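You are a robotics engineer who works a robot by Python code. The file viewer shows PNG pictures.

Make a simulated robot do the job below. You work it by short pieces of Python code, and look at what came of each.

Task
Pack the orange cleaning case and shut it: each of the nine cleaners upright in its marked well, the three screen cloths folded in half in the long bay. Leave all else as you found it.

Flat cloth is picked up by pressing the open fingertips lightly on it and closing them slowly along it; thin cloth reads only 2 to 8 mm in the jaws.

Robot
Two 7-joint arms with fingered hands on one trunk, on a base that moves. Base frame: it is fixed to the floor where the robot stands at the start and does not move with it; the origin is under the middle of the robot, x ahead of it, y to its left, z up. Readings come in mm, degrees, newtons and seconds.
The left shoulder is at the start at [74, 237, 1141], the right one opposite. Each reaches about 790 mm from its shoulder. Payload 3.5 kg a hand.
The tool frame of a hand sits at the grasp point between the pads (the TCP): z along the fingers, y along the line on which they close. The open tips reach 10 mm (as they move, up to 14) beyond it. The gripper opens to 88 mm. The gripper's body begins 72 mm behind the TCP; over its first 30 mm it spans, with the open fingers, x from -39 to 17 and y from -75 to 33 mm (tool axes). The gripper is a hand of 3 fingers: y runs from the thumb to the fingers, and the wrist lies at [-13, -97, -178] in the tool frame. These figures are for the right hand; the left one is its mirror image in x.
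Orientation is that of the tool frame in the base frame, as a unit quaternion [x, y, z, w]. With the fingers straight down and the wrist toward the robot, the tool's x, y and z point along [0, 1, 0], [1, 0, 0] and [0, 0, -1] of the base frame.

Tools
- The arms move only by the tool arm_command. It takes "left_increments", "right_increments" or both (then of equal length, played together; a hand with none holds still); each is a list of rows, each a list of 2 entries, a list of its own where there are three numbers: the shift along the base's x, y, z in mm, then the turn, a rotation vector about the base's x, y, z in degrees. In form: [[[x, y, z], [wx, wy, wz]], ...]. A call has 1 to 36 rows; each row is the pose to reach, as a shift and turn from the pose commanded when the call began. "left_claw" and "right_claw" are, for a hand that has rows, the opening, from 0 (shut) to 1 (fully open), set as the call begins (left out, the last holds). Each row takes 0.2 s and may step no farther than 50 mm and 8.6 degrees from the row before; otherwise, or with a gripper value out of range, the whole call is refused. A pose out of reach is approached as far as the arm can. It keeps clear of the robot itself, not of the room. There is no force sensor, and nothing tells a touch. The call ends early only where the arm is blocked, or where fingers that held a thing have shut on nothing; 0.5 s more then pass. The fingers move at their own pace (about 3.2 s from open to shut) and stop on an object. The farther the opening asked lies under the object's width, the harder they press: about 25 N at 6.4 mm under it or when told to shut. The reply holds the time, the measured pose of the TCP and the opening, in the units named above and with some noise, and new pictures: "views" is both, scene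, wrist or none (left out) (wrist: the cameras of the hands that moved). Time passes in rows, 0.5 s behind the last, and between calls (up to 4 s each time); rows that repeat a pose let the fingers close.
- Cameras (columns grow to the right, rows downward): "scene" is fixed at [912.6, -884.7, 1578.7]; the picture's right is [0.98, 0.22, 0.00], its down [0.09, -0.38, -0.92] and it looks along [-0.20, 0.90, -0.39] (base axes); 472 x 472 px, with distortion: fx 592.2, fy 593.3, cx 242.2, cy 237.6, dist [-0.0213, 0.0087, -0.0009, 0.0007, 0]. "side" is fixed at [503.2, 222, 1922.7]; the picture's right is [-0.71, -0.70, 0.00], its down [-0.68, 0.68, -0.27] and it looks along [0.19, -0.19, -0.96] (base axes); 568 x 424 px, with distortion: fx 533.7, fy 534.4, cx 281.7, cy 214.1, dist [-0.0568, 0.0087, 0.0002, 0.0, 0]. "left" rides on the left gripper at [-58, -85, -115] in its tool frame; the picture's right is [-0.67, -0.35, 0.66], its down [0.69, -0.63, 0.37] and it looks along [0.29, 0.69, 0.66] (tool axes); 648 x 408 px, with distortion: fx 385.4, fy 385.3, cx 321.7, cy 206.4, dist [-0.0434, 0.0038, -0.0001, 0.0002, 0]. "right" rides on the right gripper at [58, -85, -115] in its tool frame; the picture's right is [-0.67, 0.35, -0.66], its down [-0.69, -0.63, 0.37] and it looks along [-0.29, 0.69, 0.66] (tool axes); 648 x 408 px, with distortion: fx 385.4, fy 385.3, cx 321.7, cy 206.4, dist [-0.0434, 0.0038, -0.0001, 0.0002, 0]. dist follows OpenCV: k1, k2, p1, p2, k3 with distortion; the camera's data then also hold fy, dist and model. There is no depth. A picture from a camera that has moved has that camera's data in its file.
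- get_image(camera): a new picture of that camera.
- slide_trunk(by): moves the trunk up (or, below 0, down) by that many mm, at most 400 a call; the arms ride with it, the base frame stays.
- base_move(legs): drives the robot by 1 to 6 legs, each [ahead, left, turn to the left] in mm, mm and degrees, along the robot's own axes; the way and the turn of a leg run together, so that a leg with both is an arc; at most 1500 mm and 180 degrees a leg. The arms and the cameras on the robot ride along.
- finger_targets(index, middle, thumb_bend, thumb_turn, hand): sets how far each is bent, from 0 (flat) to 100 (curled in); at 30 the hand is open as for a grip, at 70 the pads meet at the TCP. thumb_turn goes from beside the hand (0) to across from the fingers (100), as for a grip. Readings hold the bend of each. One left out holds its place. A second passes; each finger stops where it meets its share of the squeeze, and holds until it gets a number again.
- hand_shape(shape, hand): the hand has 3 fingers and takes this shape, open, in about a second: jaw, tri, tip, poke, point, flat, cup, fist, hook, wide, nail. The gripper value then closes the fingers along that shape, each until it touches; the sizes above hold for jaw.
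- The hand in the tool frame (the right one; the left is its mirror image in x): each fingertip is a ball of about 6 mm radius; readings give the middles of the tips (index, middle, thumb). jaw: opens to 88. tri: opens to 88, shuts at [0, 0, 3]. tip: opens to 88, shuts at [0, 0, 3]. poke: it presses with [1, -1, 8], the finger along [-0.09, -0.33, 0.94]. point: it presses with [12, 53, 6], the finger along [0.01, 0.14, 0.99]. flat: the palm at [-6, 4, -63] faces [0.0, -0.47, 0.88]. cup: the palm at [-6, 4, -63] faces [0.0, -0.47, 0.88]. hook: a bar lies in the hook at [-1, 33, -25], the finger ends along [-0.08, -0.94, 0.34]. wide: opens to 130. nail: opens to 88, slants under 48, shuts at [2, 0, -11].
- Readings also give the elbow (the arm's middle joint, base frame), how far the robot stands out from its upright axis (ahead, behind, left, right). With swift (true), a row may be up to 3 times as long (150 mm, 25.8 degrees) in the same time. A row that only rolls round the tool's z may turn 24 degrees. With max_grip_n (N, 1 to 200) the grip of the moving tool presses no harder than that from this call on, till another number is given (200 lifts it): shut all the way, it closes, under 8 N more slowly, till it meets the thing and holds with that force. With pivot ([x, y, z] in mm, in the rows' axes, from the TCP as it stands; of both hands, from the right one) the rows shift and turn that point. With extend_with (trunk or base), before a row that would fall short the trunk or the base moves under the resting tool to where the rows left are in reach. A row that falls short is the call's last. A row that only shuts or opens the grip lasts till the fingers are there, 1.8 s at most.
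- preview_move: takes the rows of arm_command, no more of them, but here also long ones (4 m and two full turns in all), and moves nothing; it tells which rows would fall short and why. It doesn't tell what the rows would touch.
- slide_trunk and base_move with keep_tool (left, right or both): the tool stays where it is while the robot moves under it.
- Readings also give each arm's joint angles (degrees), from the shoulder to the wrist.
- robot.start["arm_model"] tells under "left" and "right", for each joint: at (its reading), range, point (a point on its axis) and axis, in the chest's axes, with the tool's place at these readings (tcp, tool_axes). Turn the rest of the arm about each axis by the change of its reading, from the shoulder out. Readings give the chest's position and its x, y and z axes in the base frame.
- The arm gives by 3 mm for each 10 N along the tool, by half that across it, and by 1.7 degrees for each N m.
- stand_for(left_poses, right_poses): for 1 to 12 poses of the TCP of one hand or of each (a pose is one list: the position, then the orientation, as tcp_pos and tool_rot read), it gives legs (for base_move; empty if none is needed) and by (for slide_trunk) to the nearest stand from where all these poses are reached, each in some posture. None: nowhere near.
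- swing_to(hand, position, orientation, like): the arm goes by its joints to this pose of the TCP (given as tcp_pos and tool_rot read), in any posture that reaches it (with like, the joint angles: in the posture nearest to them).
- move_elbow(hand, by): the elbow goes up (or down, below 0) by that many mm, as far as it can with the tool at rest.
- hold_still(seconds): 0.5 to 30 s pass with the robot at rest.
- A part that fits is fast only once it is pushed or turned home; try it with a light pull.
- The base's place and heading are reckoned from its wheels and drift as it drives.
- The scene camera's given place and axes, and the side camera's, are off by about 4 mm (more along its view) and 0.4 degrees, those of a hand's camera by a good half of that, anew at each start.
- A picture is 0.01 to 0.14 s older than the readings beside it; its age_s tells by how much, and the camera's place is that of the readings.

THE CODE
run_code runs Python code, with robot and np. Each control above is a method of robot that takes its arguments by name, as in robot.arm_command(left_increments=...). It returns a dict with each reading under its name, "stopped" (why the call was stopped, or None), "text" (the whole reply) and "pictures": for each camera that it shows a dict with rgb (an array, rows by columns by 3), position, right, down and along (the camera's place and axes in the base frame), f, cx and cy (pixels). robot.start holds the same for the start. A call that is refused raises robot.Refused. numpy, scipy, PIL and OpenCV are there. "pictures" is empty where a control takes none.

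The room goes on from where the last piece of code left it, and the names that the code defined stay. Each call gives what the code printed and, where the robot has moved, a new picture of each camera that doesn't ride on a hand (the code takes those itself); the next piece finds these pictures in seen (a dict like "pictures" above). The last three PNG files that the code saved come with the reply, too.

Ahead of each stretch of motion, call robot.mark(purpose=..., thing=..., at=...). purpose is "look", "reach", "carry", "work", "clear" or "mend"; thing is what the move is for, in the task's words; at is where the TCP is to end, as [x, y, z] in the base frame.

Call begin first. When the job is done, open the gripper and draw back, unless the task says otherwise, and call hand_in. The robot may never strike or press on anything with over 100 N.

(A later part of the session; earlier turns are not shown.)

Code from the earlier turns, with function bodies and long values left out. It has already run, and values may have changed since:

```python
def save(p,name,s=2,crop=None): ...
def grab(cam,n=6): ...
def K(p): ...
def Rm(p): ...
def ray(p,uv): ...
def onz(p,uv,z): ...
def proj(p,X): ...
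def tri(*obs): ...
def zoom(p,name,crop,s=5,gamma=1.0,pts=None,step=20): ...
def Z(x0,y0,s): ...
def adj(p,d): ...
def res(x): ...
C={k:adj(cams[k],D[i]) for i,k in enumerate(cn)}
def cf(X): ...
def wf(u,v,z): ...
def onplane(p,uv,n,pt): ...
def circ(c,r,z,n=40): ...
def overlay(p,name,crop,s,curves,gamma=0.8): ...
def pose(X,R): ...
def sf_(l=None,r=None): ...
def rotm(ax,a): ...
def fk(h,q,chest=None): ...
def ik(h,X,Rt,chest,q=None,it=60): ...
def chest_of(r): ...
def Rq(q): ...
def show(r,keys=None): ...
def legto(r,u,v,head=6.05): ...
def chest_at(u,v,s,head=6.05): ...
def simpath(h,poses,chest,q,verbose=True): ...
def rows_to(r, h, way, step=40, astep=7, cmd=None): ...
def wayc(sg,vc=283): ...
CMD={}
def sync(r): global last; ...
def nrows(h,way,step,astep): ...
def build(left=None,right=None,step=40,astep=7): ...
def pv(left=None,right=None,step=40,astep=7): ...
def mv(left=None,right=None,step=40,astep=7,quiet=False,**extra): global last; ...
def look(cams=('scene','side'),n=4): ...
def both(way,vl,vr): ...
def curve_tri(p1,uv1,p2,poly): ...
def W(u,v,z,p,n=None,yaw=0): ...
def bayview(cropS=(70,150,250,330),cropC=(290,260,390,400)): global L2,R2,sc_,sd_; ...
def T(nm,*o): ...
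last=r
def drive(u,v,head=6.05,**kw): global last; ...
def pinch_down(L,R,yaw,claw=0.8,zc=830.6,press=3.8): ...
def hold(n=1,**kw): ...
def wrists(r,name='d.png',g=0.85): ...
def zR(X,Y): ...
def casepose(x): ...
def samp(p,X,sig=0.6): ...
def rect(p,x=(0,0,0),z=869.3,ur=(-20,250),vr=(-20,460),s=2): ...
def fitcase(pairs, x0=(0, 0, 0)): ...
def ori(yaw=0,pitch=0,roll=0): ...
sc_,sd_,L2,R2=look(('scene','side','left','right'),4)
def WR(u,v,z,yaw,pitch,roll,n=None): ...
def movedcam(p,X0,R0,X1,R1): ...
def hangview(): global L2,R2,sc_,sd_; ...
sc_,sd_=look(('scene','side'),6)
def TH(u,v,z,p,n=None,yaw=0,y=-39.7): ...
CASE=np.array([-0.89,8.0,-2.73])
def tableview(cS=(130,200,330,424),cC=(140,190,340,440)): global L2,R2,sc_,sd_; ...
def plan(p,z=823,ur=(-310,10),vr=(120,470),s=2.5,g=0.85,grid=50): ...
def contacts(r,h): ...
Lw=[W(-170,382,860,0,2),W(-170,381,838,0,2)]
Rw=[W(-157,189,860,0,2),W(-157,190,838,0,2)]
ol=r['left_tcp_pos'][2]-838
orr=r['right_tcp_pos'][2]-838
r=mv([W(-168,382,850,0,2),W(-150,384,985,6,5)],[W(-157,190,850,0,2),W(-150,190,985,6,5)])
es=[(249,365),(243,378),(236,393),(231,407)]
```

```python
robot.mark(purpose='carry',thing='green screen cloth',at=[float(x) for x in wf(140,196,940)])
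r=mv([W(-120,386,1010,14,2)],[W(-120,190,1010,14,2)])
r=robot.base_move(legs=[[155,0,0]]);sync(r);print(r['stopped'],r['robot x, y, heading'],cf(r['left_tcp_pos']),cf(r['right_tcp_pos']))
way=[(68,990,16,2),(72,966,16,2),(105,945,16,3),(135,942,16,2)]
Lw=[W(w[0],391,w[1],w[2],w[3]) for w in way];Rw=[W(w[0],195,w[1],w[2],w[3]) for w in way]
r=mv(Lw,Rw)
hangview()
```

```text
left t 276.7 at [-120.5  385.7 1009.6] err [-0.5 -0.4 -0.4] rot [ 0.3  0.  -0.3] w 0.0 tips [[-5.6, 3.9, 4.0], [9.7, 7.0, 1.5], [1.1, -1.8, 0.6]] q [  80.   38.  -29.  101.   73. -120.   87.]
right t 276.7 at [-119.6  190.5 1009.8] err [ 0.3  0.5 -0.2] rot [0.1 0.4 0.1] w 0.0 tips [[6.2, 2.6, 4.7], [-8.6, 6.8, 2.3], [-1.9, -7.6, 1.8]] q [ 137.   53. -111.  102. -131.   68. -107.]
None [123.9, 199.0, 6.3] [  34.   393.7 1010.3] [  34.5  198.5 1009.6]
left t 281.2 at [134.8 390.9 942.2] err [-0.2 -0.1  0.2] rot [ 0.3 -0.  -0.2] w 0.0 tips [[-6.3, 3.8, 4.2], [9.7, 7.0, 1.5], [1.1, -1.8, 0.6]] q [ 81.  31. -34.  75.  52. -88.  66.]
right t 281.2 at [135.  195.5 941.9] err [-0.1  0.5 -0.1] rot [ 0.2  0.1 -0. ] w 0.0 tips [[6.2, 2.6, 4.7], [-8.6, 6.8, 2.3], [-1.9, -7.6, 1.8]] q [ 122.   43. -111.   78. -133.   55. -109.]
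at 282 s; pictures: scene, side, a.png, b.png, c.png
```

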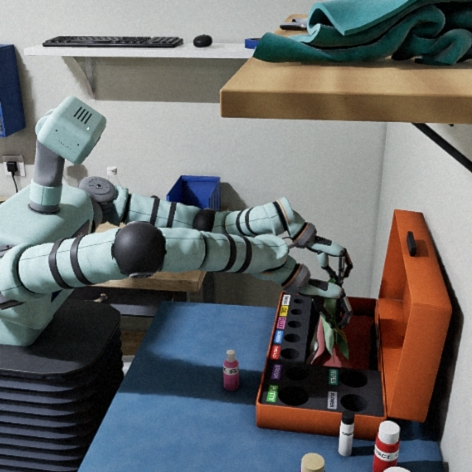

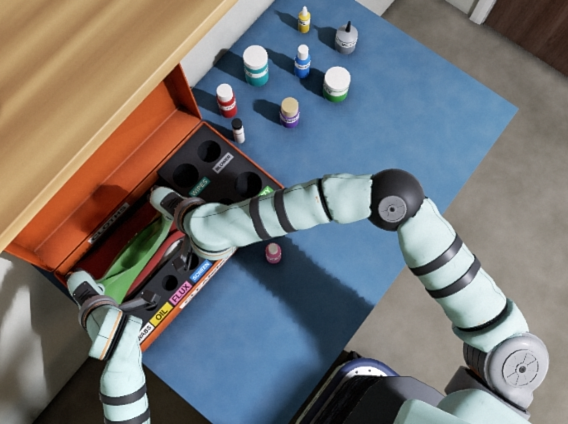

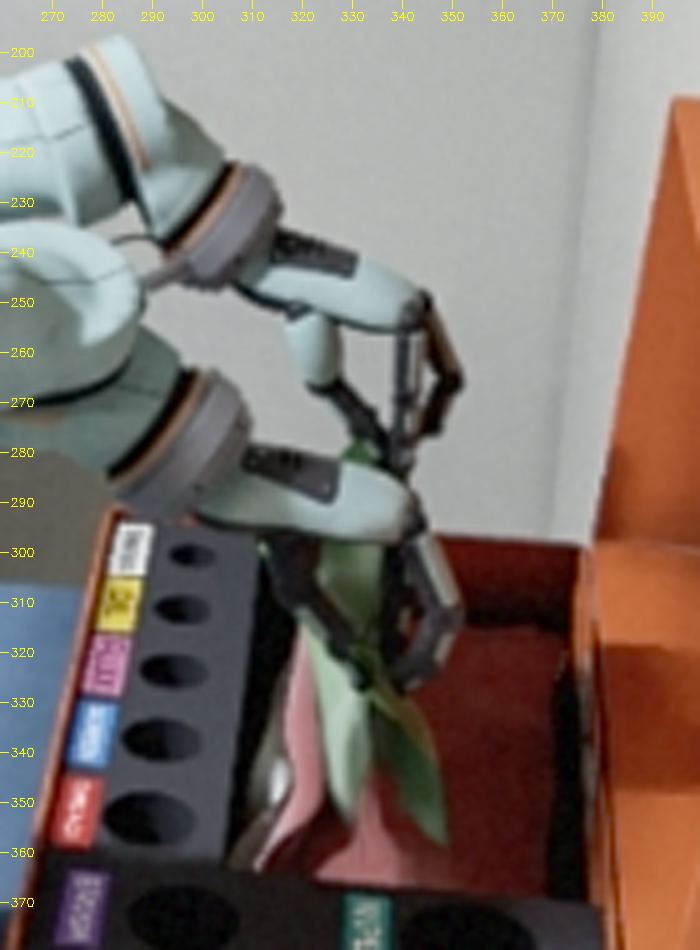

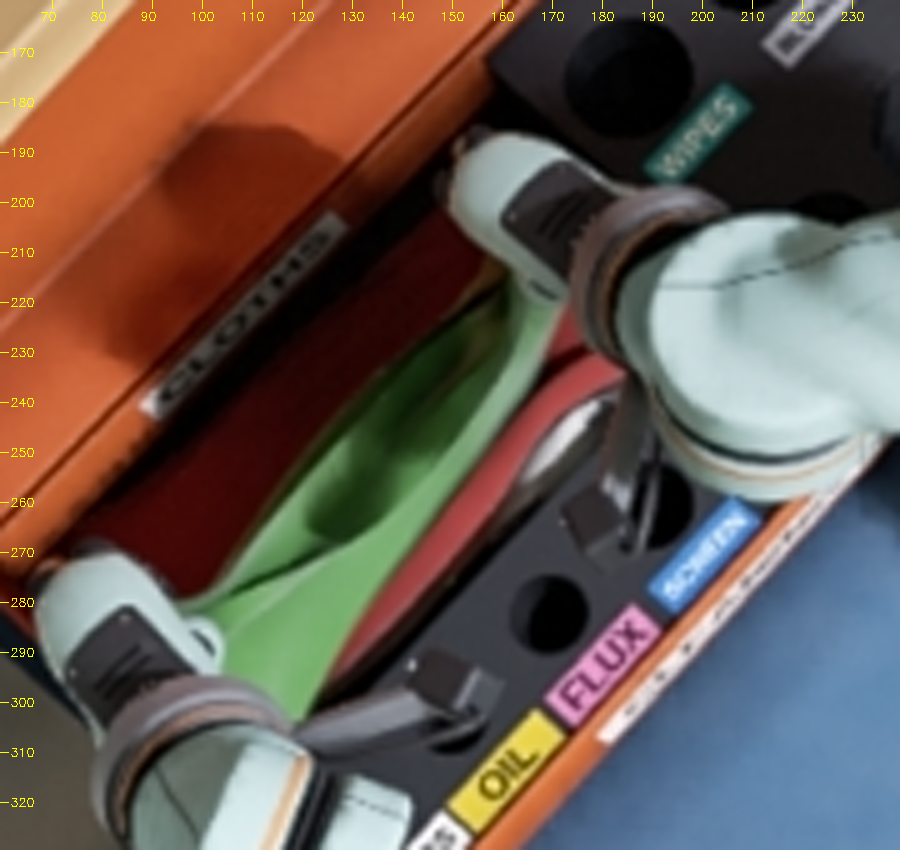

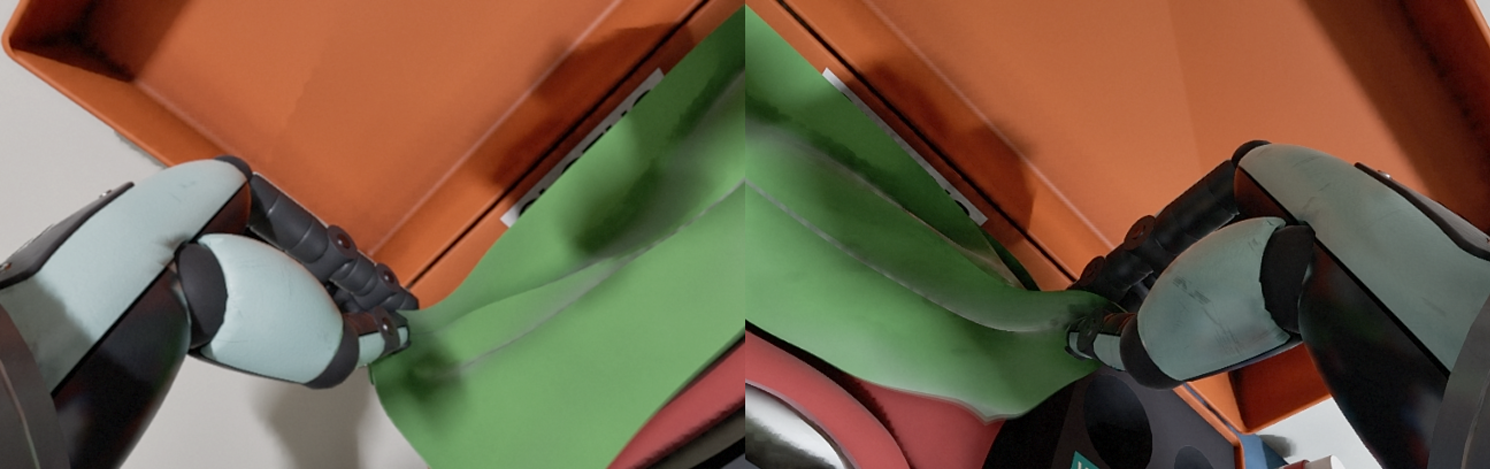

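```python
robot.mark(purpose='work',thing='green screen cloth: lay it folded in the bay',at=[float(x) for x in wf(150,195,905)])
way=[(125,975,16,2),(25,978,16,3),(25,950,16,2),(75,944,16,3),(112,924,16,2),(140,910,16,2)]
Lw=[W(w[0]+(12 if w[0]<60 else 0),391,w[1],w[2],w[3]) for w in way];Rw=[W(w[0],195,w[1]-2,w[2],w[3]) for w in way]
r=mv(Lw,Rw)
hangview()
```

```text
left t 285.9 at [138.9 391.1 910.2] err [-1.1 -0.   0.2] rot [ 0.3 -0.  -0.2] w 0.0 tips [[-6.3, 3.8, 4.2], [9.7, 7.0, 1.5], [1.1, -1.8, 0.6]] q [ 78.  30. -36.  73.  48. -83.  66.]
right t 285.9 at [139.6 195.5 908.1] err [-0.4  0.5  0.1] rot [ 0.1  0.1 -0. ] w 0.0 tips [[6.2, 2.6, 4.7], [-9.1, 7.4, 3.2], [-1.9, -7.6, 1.8]] q [ 119.   41. -111.   76. -137.   53. -106.]
at 287 s; pictures: scene, side, a.png, b.png, c.png
```

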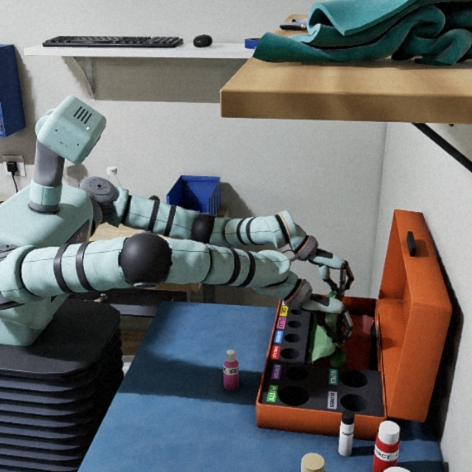

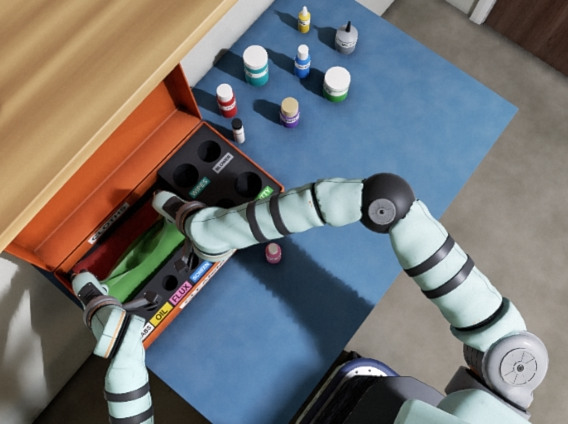

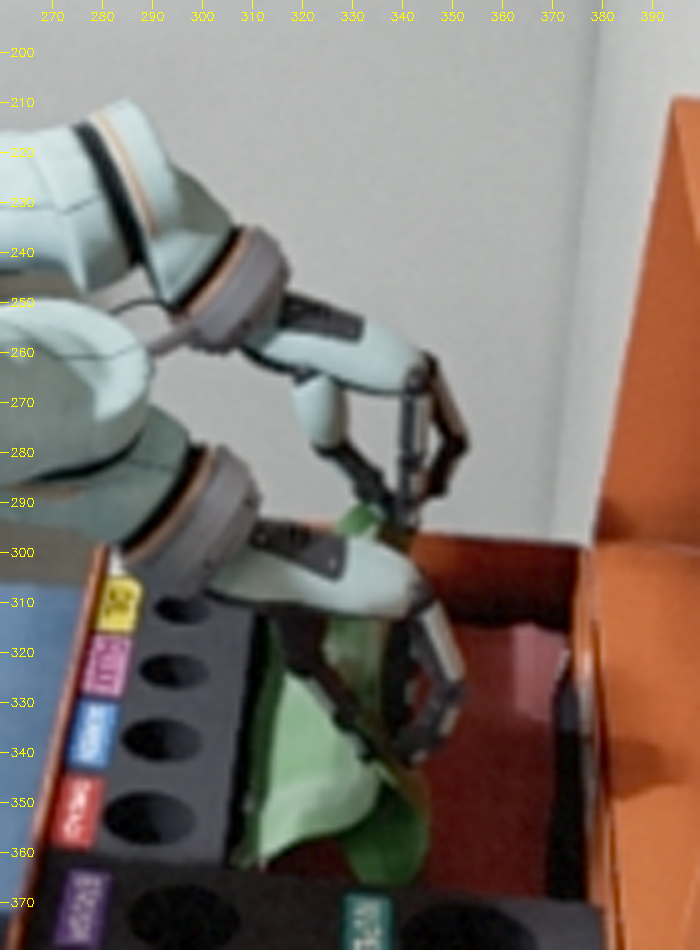

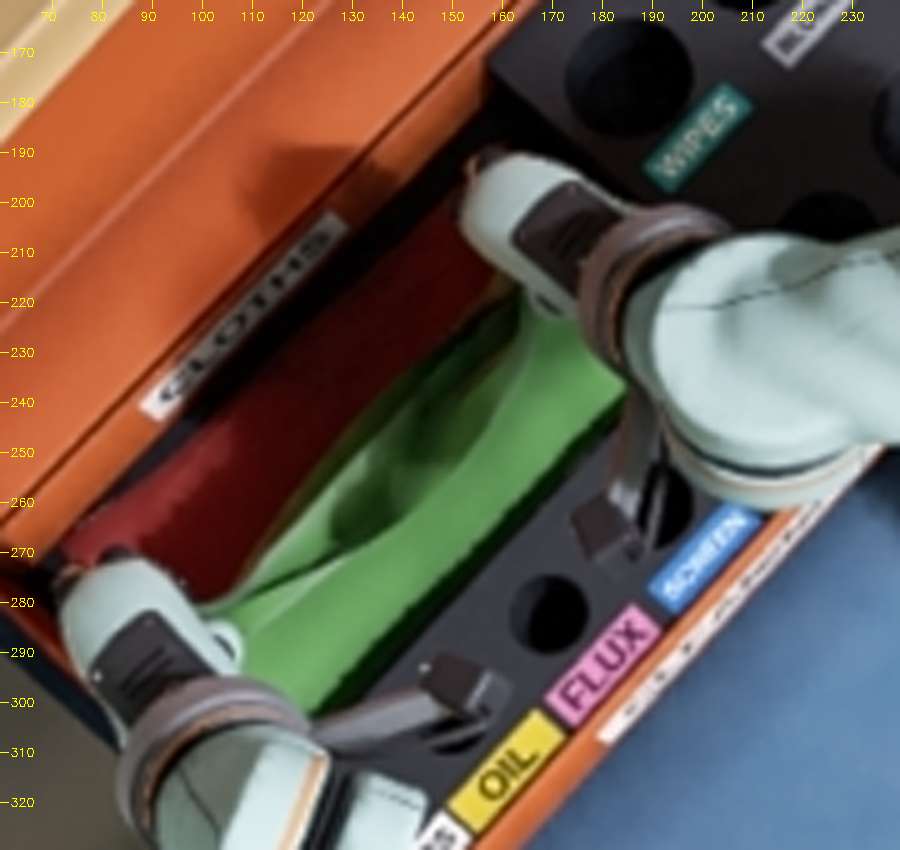

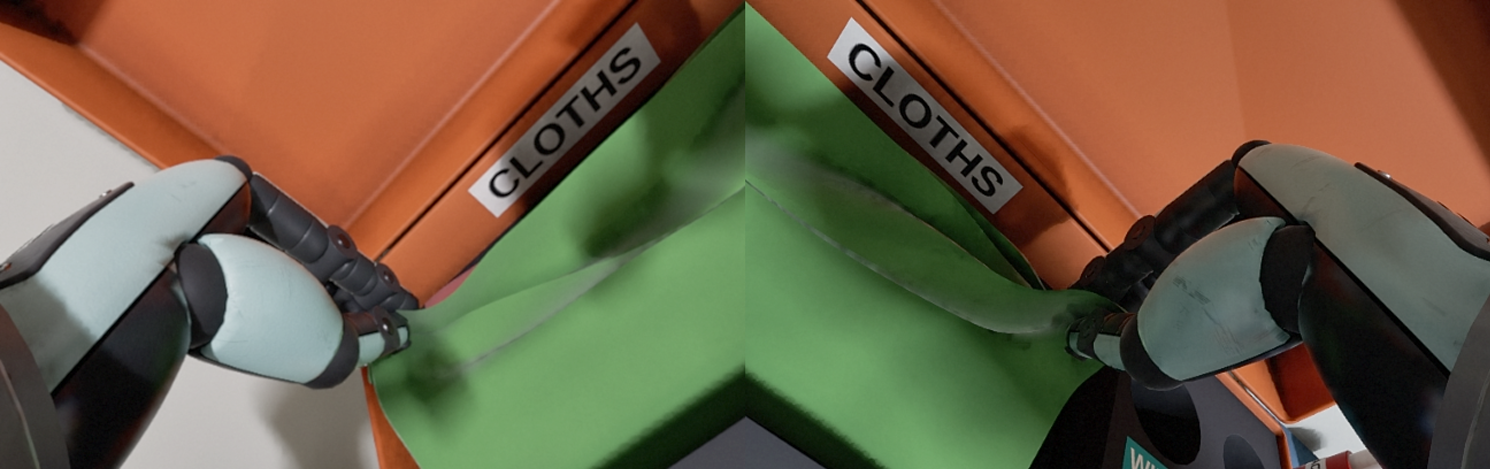

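```python
way=[(168,894,16,2),(187,872,16,2)]
r=mv([W(w[0],391,w[1],w[2],w[3]) for w in way],[W(w[0],195,w[1],w[2],w[3]) for w in way])
bayview()
```

```text
left t 288.4 at [187.2 391.  871.9] err [ 0.2 -0.  -0.1] rot [ 0.3 -0.  -0.2] w 0.0 tips [[-6.3, 3.8, 4.2], [9.7, 7.0, 1.5], [1.1, -1.8, 0.6]] q [ 83.  24. -39.  52.  43. -66.  56.]
right t 288.4 at [187.4 195.  872.3] err [0.4 0.  0.3] rot [ 0.1  0.1 -0. ] w 0.0 tips [[6.2, 2.6, 4.7], [-9.1, 7.4, 3.2], [-1.9, -7.6, 1.8]] q [ 111.   32. -109.   56. -130.   45. -114.]
at 288 s; pictures: scene, side, b.png, a.png, c.png
```

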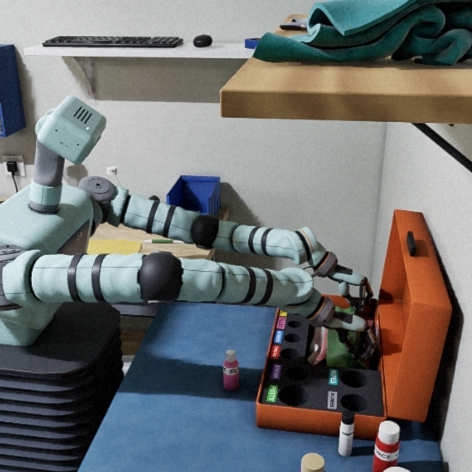

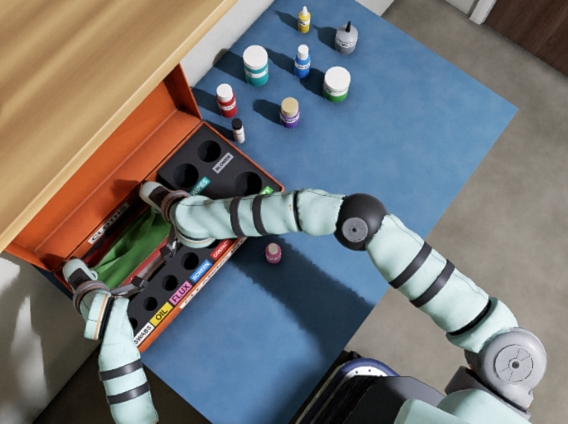

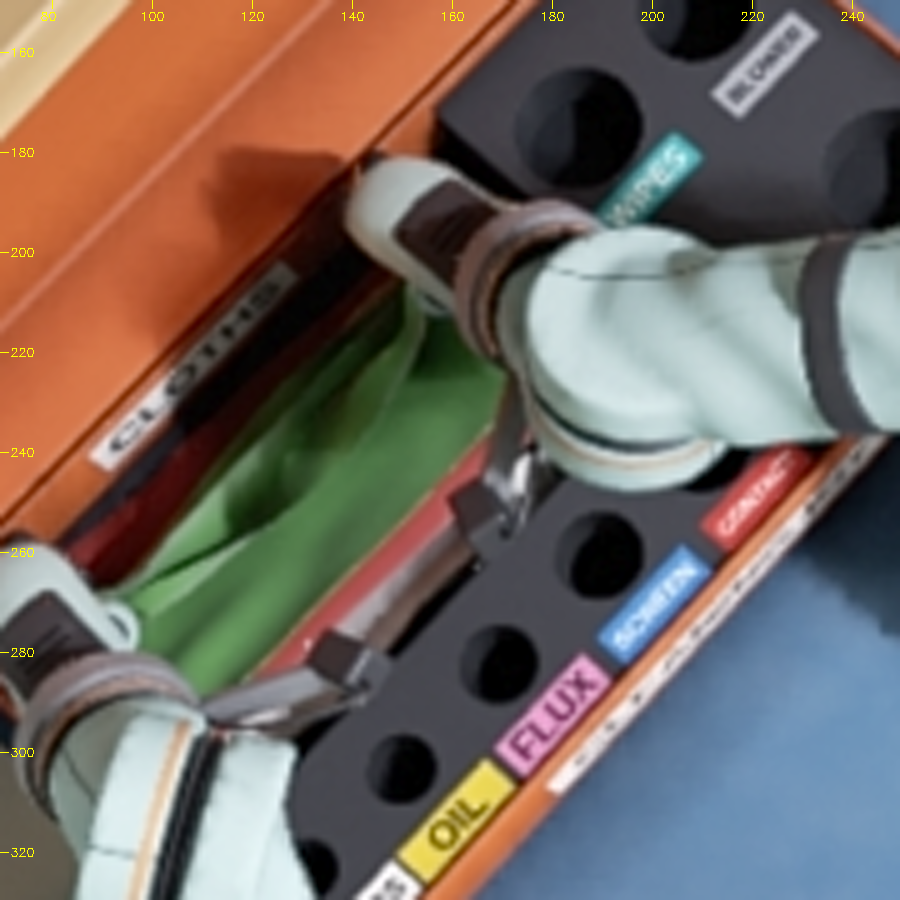

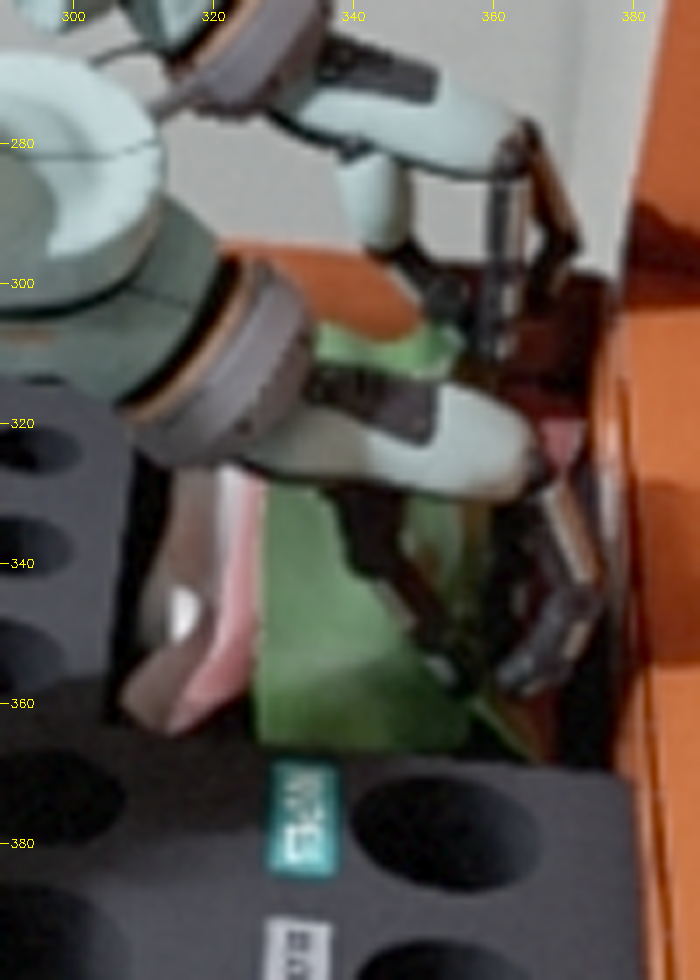

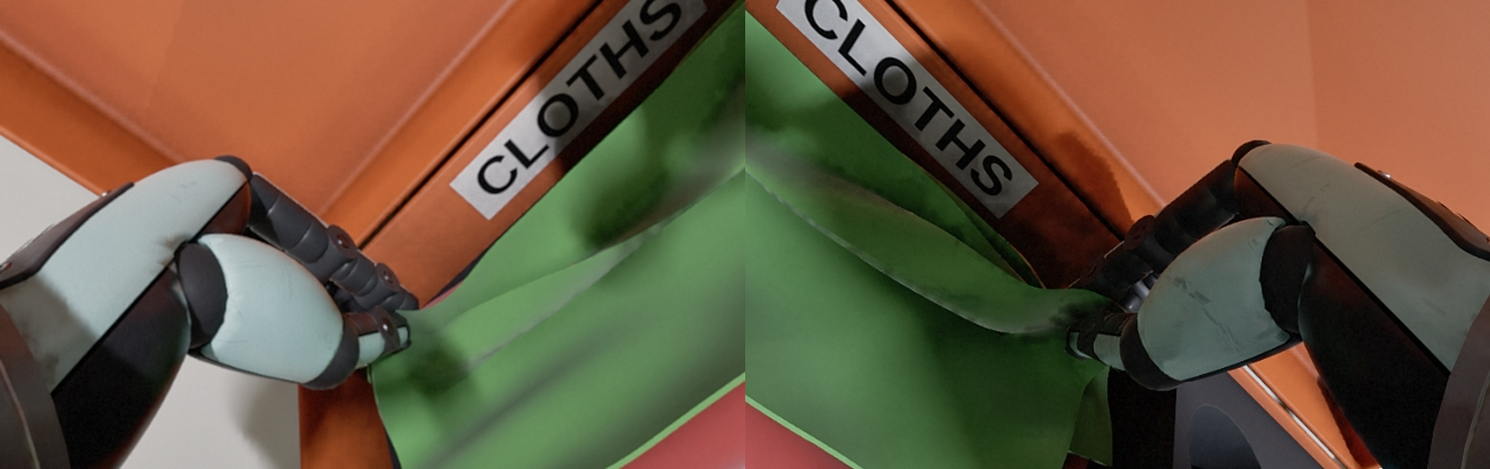

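```python
robot.mark(purpose='clear',thing='green screen cloth',at=[float(x) for x in wf(140,195,925)])
way=[(186,870,16,1),(183,872,16,3),(182,895,14,2),(140,925,6,3)]
r=mv([W(w[0],391,w[1],w[2],w[3]) for w in way],[W(w[0],195,w[1],w[2],w[3]) for w in way],left_claw=0.3,right_claw=0.3)
bayview()
```

```text
left t 290.7 at [140.2 391.1 925.3] err [0.2 0.1 0.3] rot [ 0.  -0.3 -0.2] w 26.9 tips [[-4.5, 19.3, 2.8], [8.9, 18.9, 3.0], [-0.1, -20.1, 2.4]] q [ 86.  28. -34.  63.  60. -91.  62.]
right t 290.7 at [140.5 194.6 925.2] err [ 0.6 -0.3  0.2] rot [0.1 0.  0.1] w 28.1 tips [[4.8, 19.4, 2.9], [-8.7, 20.4, 4.0], [-0.3, -20.5, 2.2]] q [ 119.   39. -108.   66. -116.   56. -129.]
at 291 s; pictures: scene, side, b.png, a.png, c.png
```

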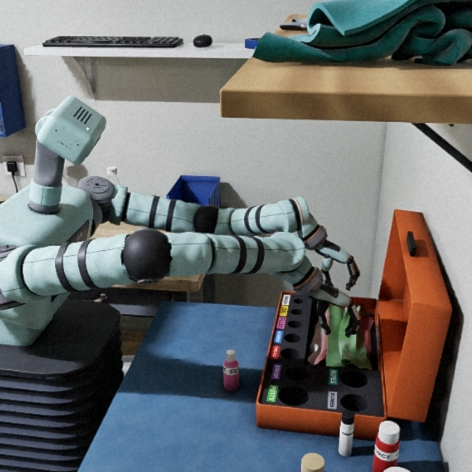

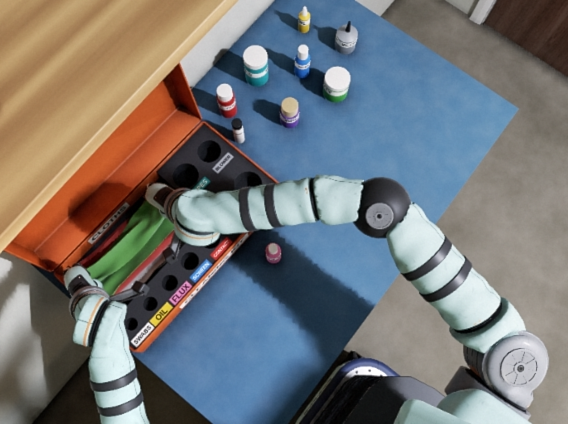

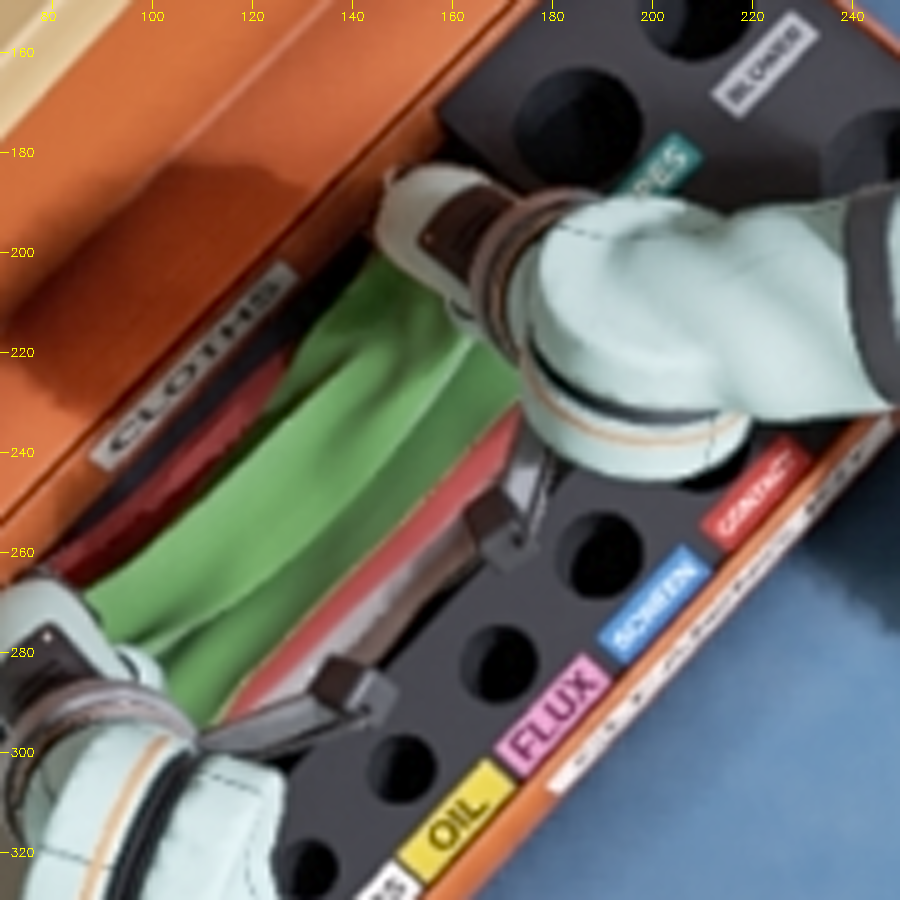

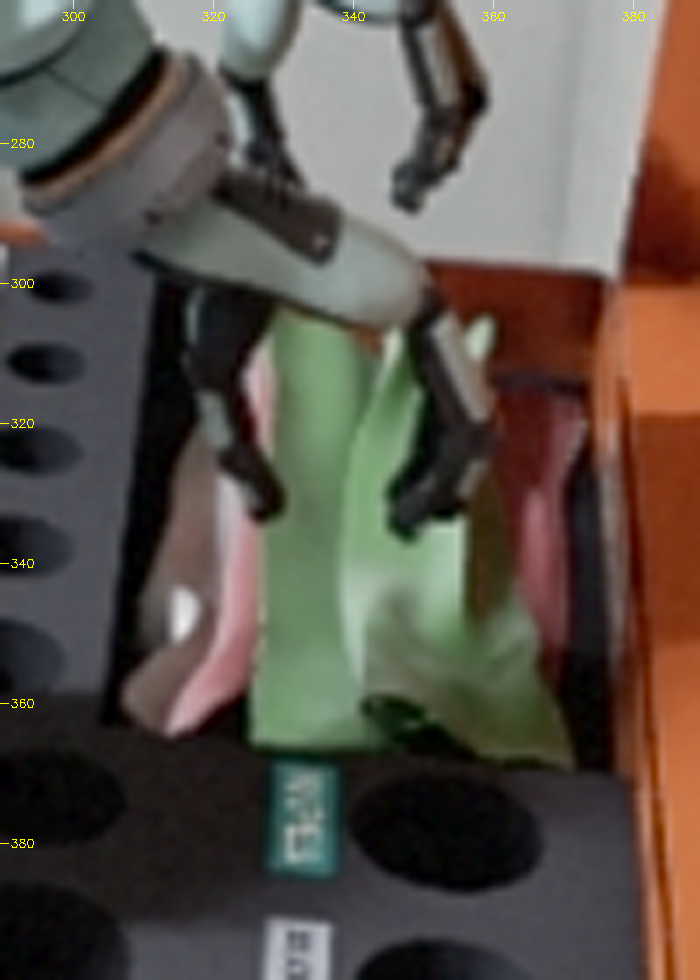

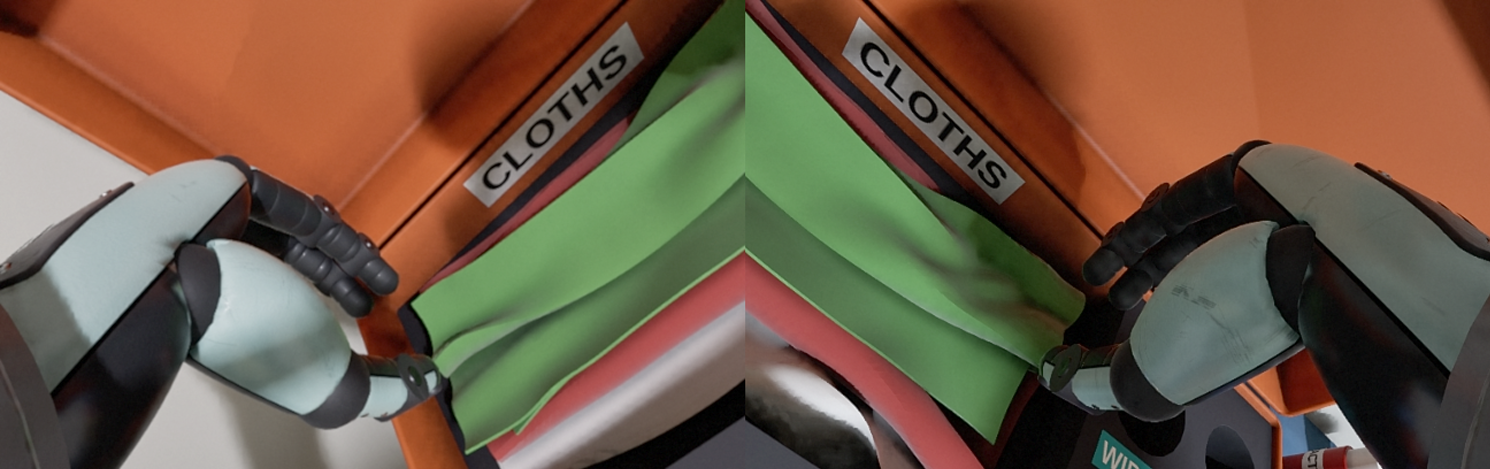

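```python
print(fitcase([(C['scene'],sc_,[(2,32,200,430),(110,215,8,75),(5,100,8,70)])],CASE))
save(np.concatenate([plan(L2,z=860,ur=(60,250),vr=(140,445),s=2.4,grid=25),plan(R2,z=860,ur=(60,250),vr=(140,445),s=2.4,grid=25)],1),'a.png',1)
save(plan(sd_,z=860,ur=(60,250),vr=(140,445),s=3.5,grid=25),'b.png',1)
zoom(sc_,'c.png',(300,295,385,375),11,0.7,step=10)
print(last['left_bend'],last['right_bend'])
```

```text
(array([-0.94195948,  8.11172524, -2.74692199]), np.float64(0.3908964185865784))
[59.0, 58.0, 58.0, 100.0] [58.0, 58.0, 57.0, 100.0]
at 291 s; pictures: a.png, b.png, c.png
```

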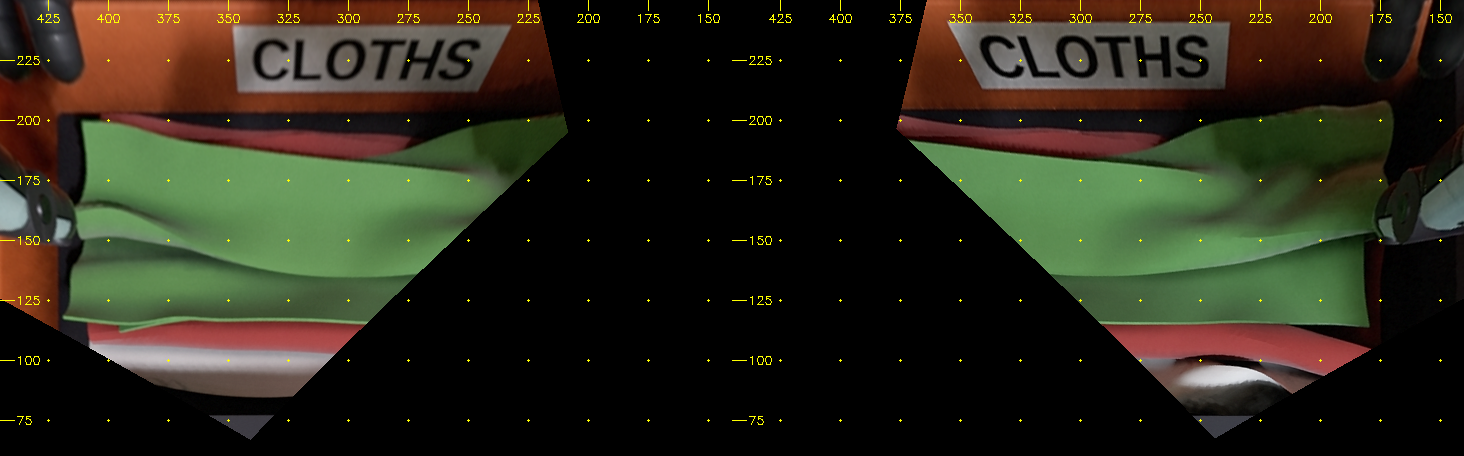

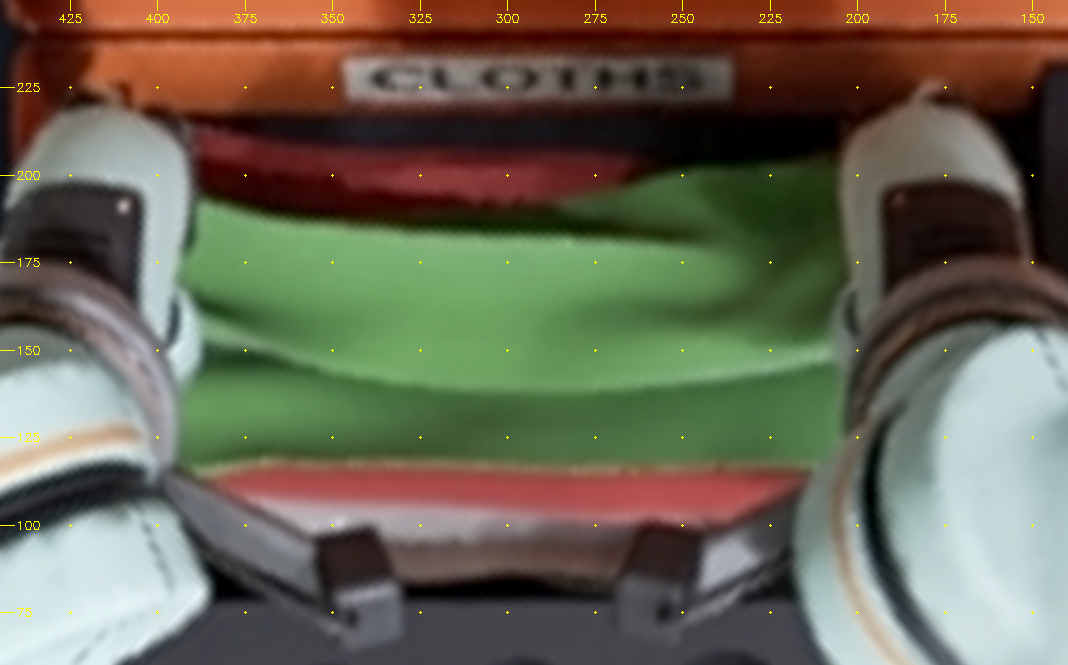

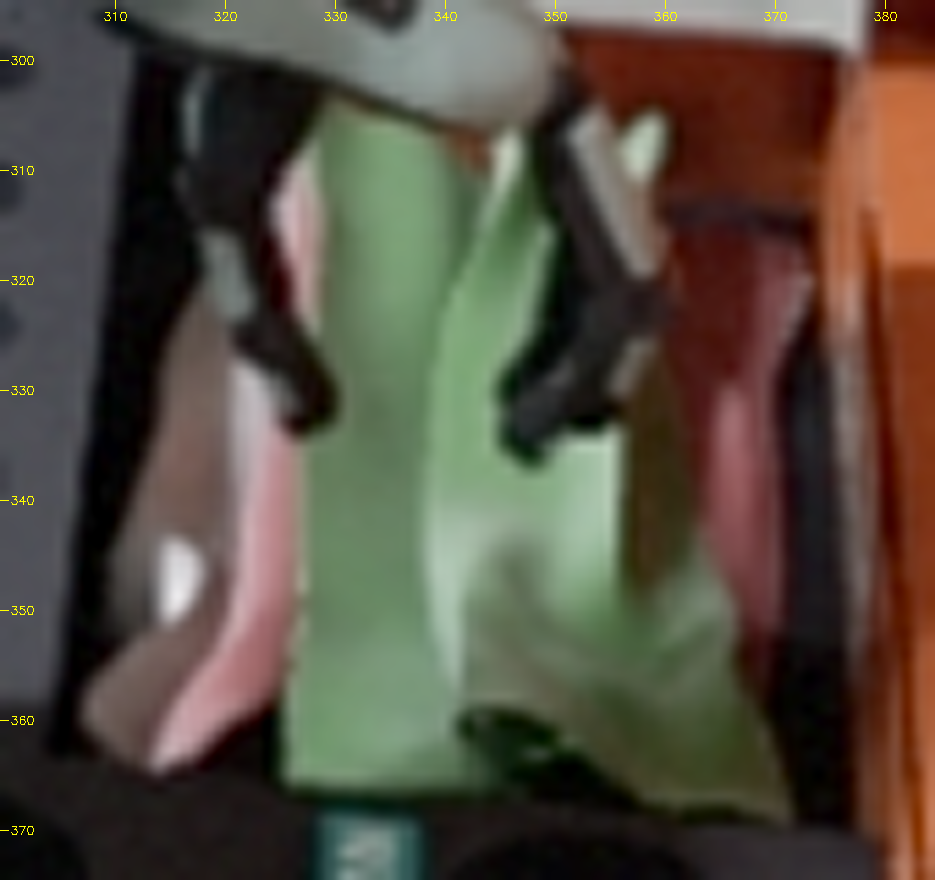

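```python
robot.mark(purpose='work',thing='green screen cloth: smooth its pleat out',at=[float(x) for x in wf(170,197,855)])
def ft(h,**k):
    global last
    r=robot.finger_targets(hand=h,**k);last=r;print(h,r['stopped'],r[h+'_bend'],r[h+'_fingertips'],cf(r[h+'_tcp_pos']),(np.array(r[h+'_tcp_pos'])-CMD[h][0]).round(1));return r
ft('left',index=71,middle=71,thumb_bend=47);ft('right',index=71,middle=71,thumb_bend=51)
r=mv([W(163,370,885,1,2),W(163,370,862,1,2),W(163,370,854,1,2)],[W(170,197,885,1,2),W(170,197,862,1,2),W(170,197,854,1,2)])
bayview()
```

```text
left None [71.0, 71.0, 51.0, 100.0] [[-4.7, 4.1, 1.5], [8.8, 3.6, 1.7], [2.7, -31.9, 3.3]] [140.7 391.1 925.1] [0.7 0.2 0.1]
right None [71.0, 71.0, 56.0, 100.0] [[4.7, 3.7, 2.1], [-8.6, 3.1, 1.9], [-1.3, -27.0, 3.0]] [140.9 194.8 924.9] [ 1.  -0.1 -0.1]
left t 294.7 at [163.5 370.  854.6] err [0.5 0.  0.6] rot [ 0.1 -0.3 -0.2] w 21.1 tips [[-4.7, 4.1, 1.5], [8.8, 3.6, 1.7], [2.7, -31.9, 3.3]] q [ 90.  18. -37.  39.  56. -77.  51.]
right t 294.7 at [169.4 196.9 854. ] err [-0.6 -0.2  0. ] rot [ 0.3 -0.1  0.1] w 16.8 tips [[4.7, 3.7, 2.1], [-8.6, 3.1, 1.9], [-1.3, -27.0, 3.0]] q [ 109.   28. -104.   43. -106.   54. -144.]
at 295 s; pictures: scene, side, b.png, a.png, c.png
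```

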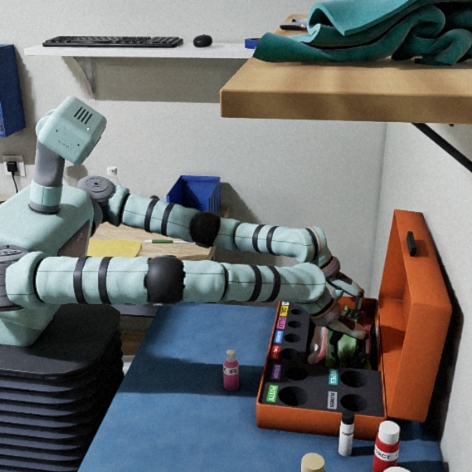

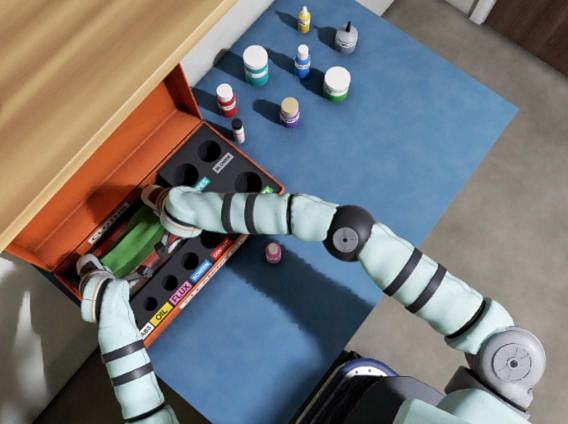

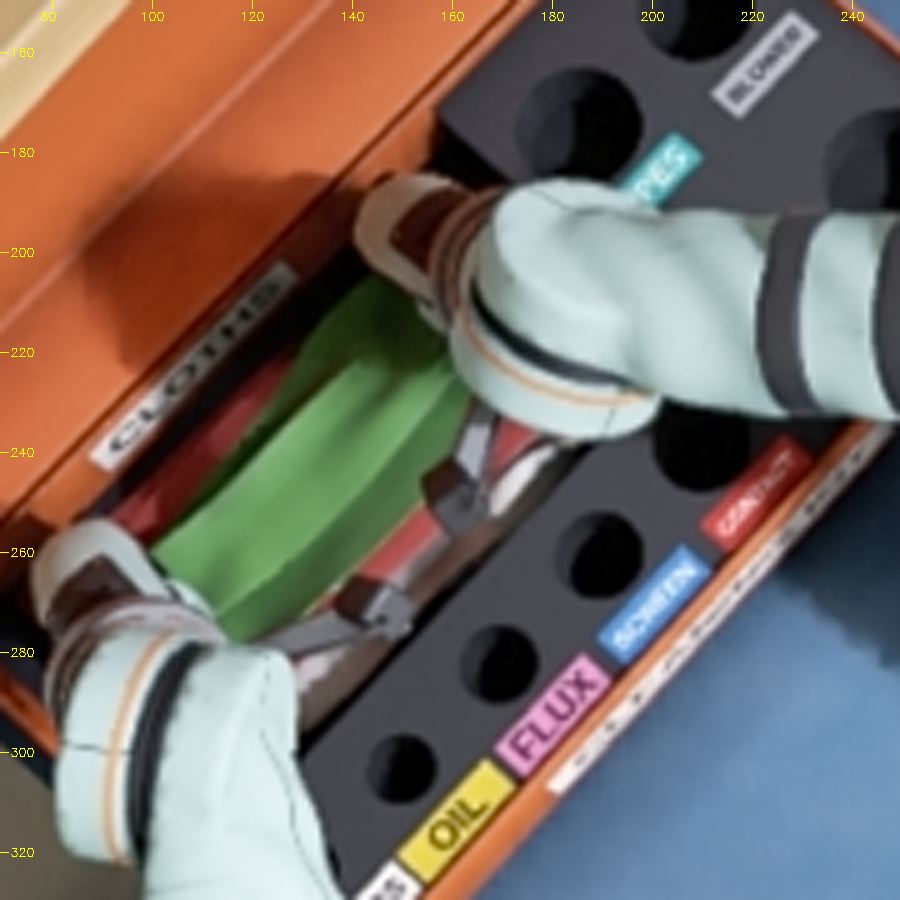

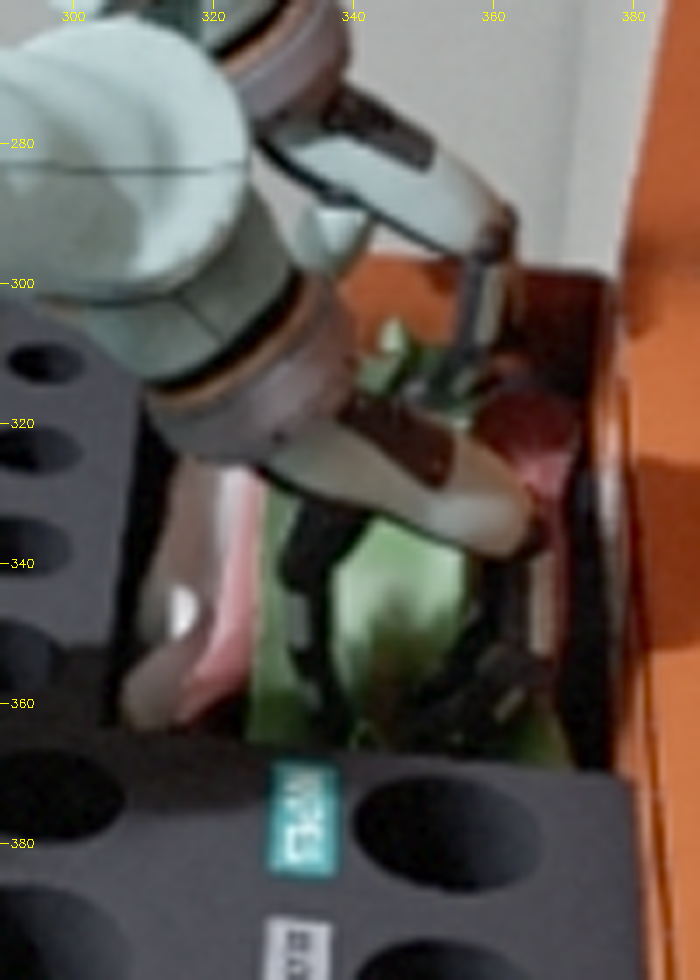

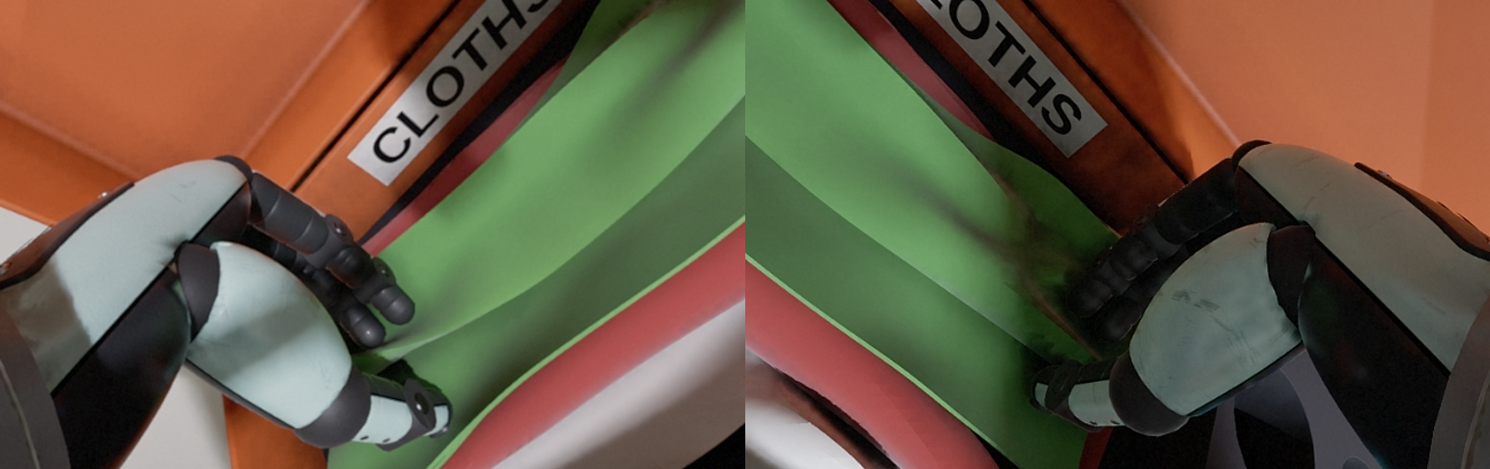

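```python
print(last['clock'],cf(last['left_tcp_pos']),cf(last['right_tcp_pos']))
r=mv([W(163,370,851,1,2)],[W(170,197,850,1,2)])
```

```text
294.7 [163.5 370.  854.6] [169.4 196.9 854. ]
left t 295.6 at [162.8 369.7 851.6] err [-0.2 -0.3  0.6] rot [ 0.2 -0.2 -0.2] w 20.7 tips [[-4.7, 4.1, 1.5], [8.8, 3.6, 1.7], [2.7, -31.9, 3.3]] q [ 89.  18. -37.  39.  56. -76.  51.]
right t 295.6 at [169.3 197.  850.7] err [-0.7 -0.1  0.7] rot [ 0.3 -0.1  0.1] w 16.8 tips [[4.7, 3.7, 2.1], [-8.6, 3.1, 1.9], [-1.3, -27.0, 3.0]] q [ 109.   28. -104.   43. -106.   54. -144.]
at 296 s; pictures: scene, side
```

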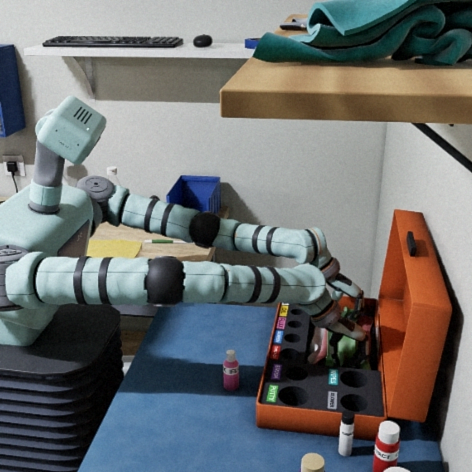

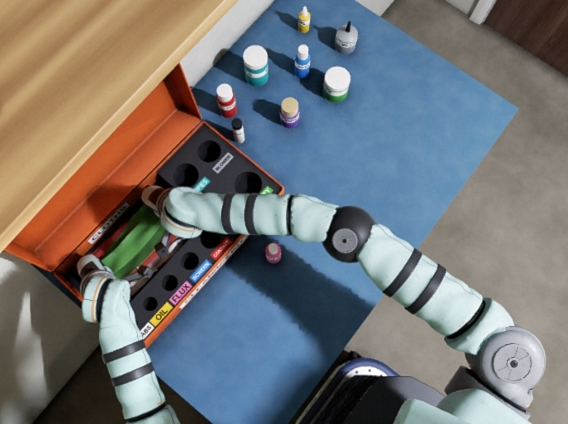

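```python
print(CMD)
print(last['text'][:1500])
bayview()
```

```text
{'left': (array([884.57058863, 353.68039388, 851.        ]), Rotation.from_matrix(array([[-5.79125105e-02,  9.98169613e-01,  1.74231154e-02],
                            [ 9.98321662e-01,  5.79036901e-02,  1.01071267e-03],
                            [-1.73472348e-18,  1.74524064e-02, -9.99847695e-01]]))), 'right': (array([901.57770458, 181.3761339 , 850.        ]), Rotation.from_matrix(array([[-5.79125105e-02,  9.98169613e-01,  1.74231154e-02],
                            [ 9.98321662e-01,  5.79036901e-02,  1.01071267e-03],
                            [-1.73472348e-18,  1.74524064e-02, -9.99847695e-01]])))}
clock: 295.6
left_tcp_pos: [884.4, 353.4, 851.6]
left_tool_rot: [0.688, 0.726, 0.009, 0.006]
left_gripper_width: 20.7
left_shape: fingers
left_bend: [71.0, 71.0, 54.0, 100.0]
left_fingertips: [[-4.7, 4.1, 1.5], [8.8, 3.6, 1.7], [2.7, -31.9, 3.3]]
left_joint angles: [89.3, 18.2, -37.2, 38.8, 56.0, -76.3, 51.2]
left_elbow: [508.0, 454.0, 1006.0]
right_tcp_pos: [900.9, 181.3, 850.7]
right_tool_rot: [0.686, 0.728, 0.009, 0.005]
right_gripper_width: 16.8
right_shape: fingers
right_bend: [71.0, 71.0, 56.0, 100.0]
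right_fingertips: [[4.7, 3.7, 2.1], [-8.6, 3.1, 1.9], [-1.3, -27.0, 3.0]]
right_joint angles: [108.7, 27.7, -104.5, 42.6, -106.3, 53.7, -143.8]
right_elbow: [562.0, 7.0, 1092.0]
left joints allow a turn about the tool's z of: [30.0, -20.0]
right joints allow a turn about the tool's z of: [20.0, -10.0]
trunk travel left (down, up): [-145.0, 309.0]
robot x, y, heading: [123.8, 198.9, 6.3]
stands out: [810.0, 250.0, 300.0, 310.0]
chest position: [179.6, 200.5, 1061.5]
chest axes: [[0.9619, 0.1013, -0.2541], [-0.1048, 0.9945, 0.0], [0.2527, 0.0266, 0.9672]]
at 296 s; pictures: b.png, a.png, c.png
```

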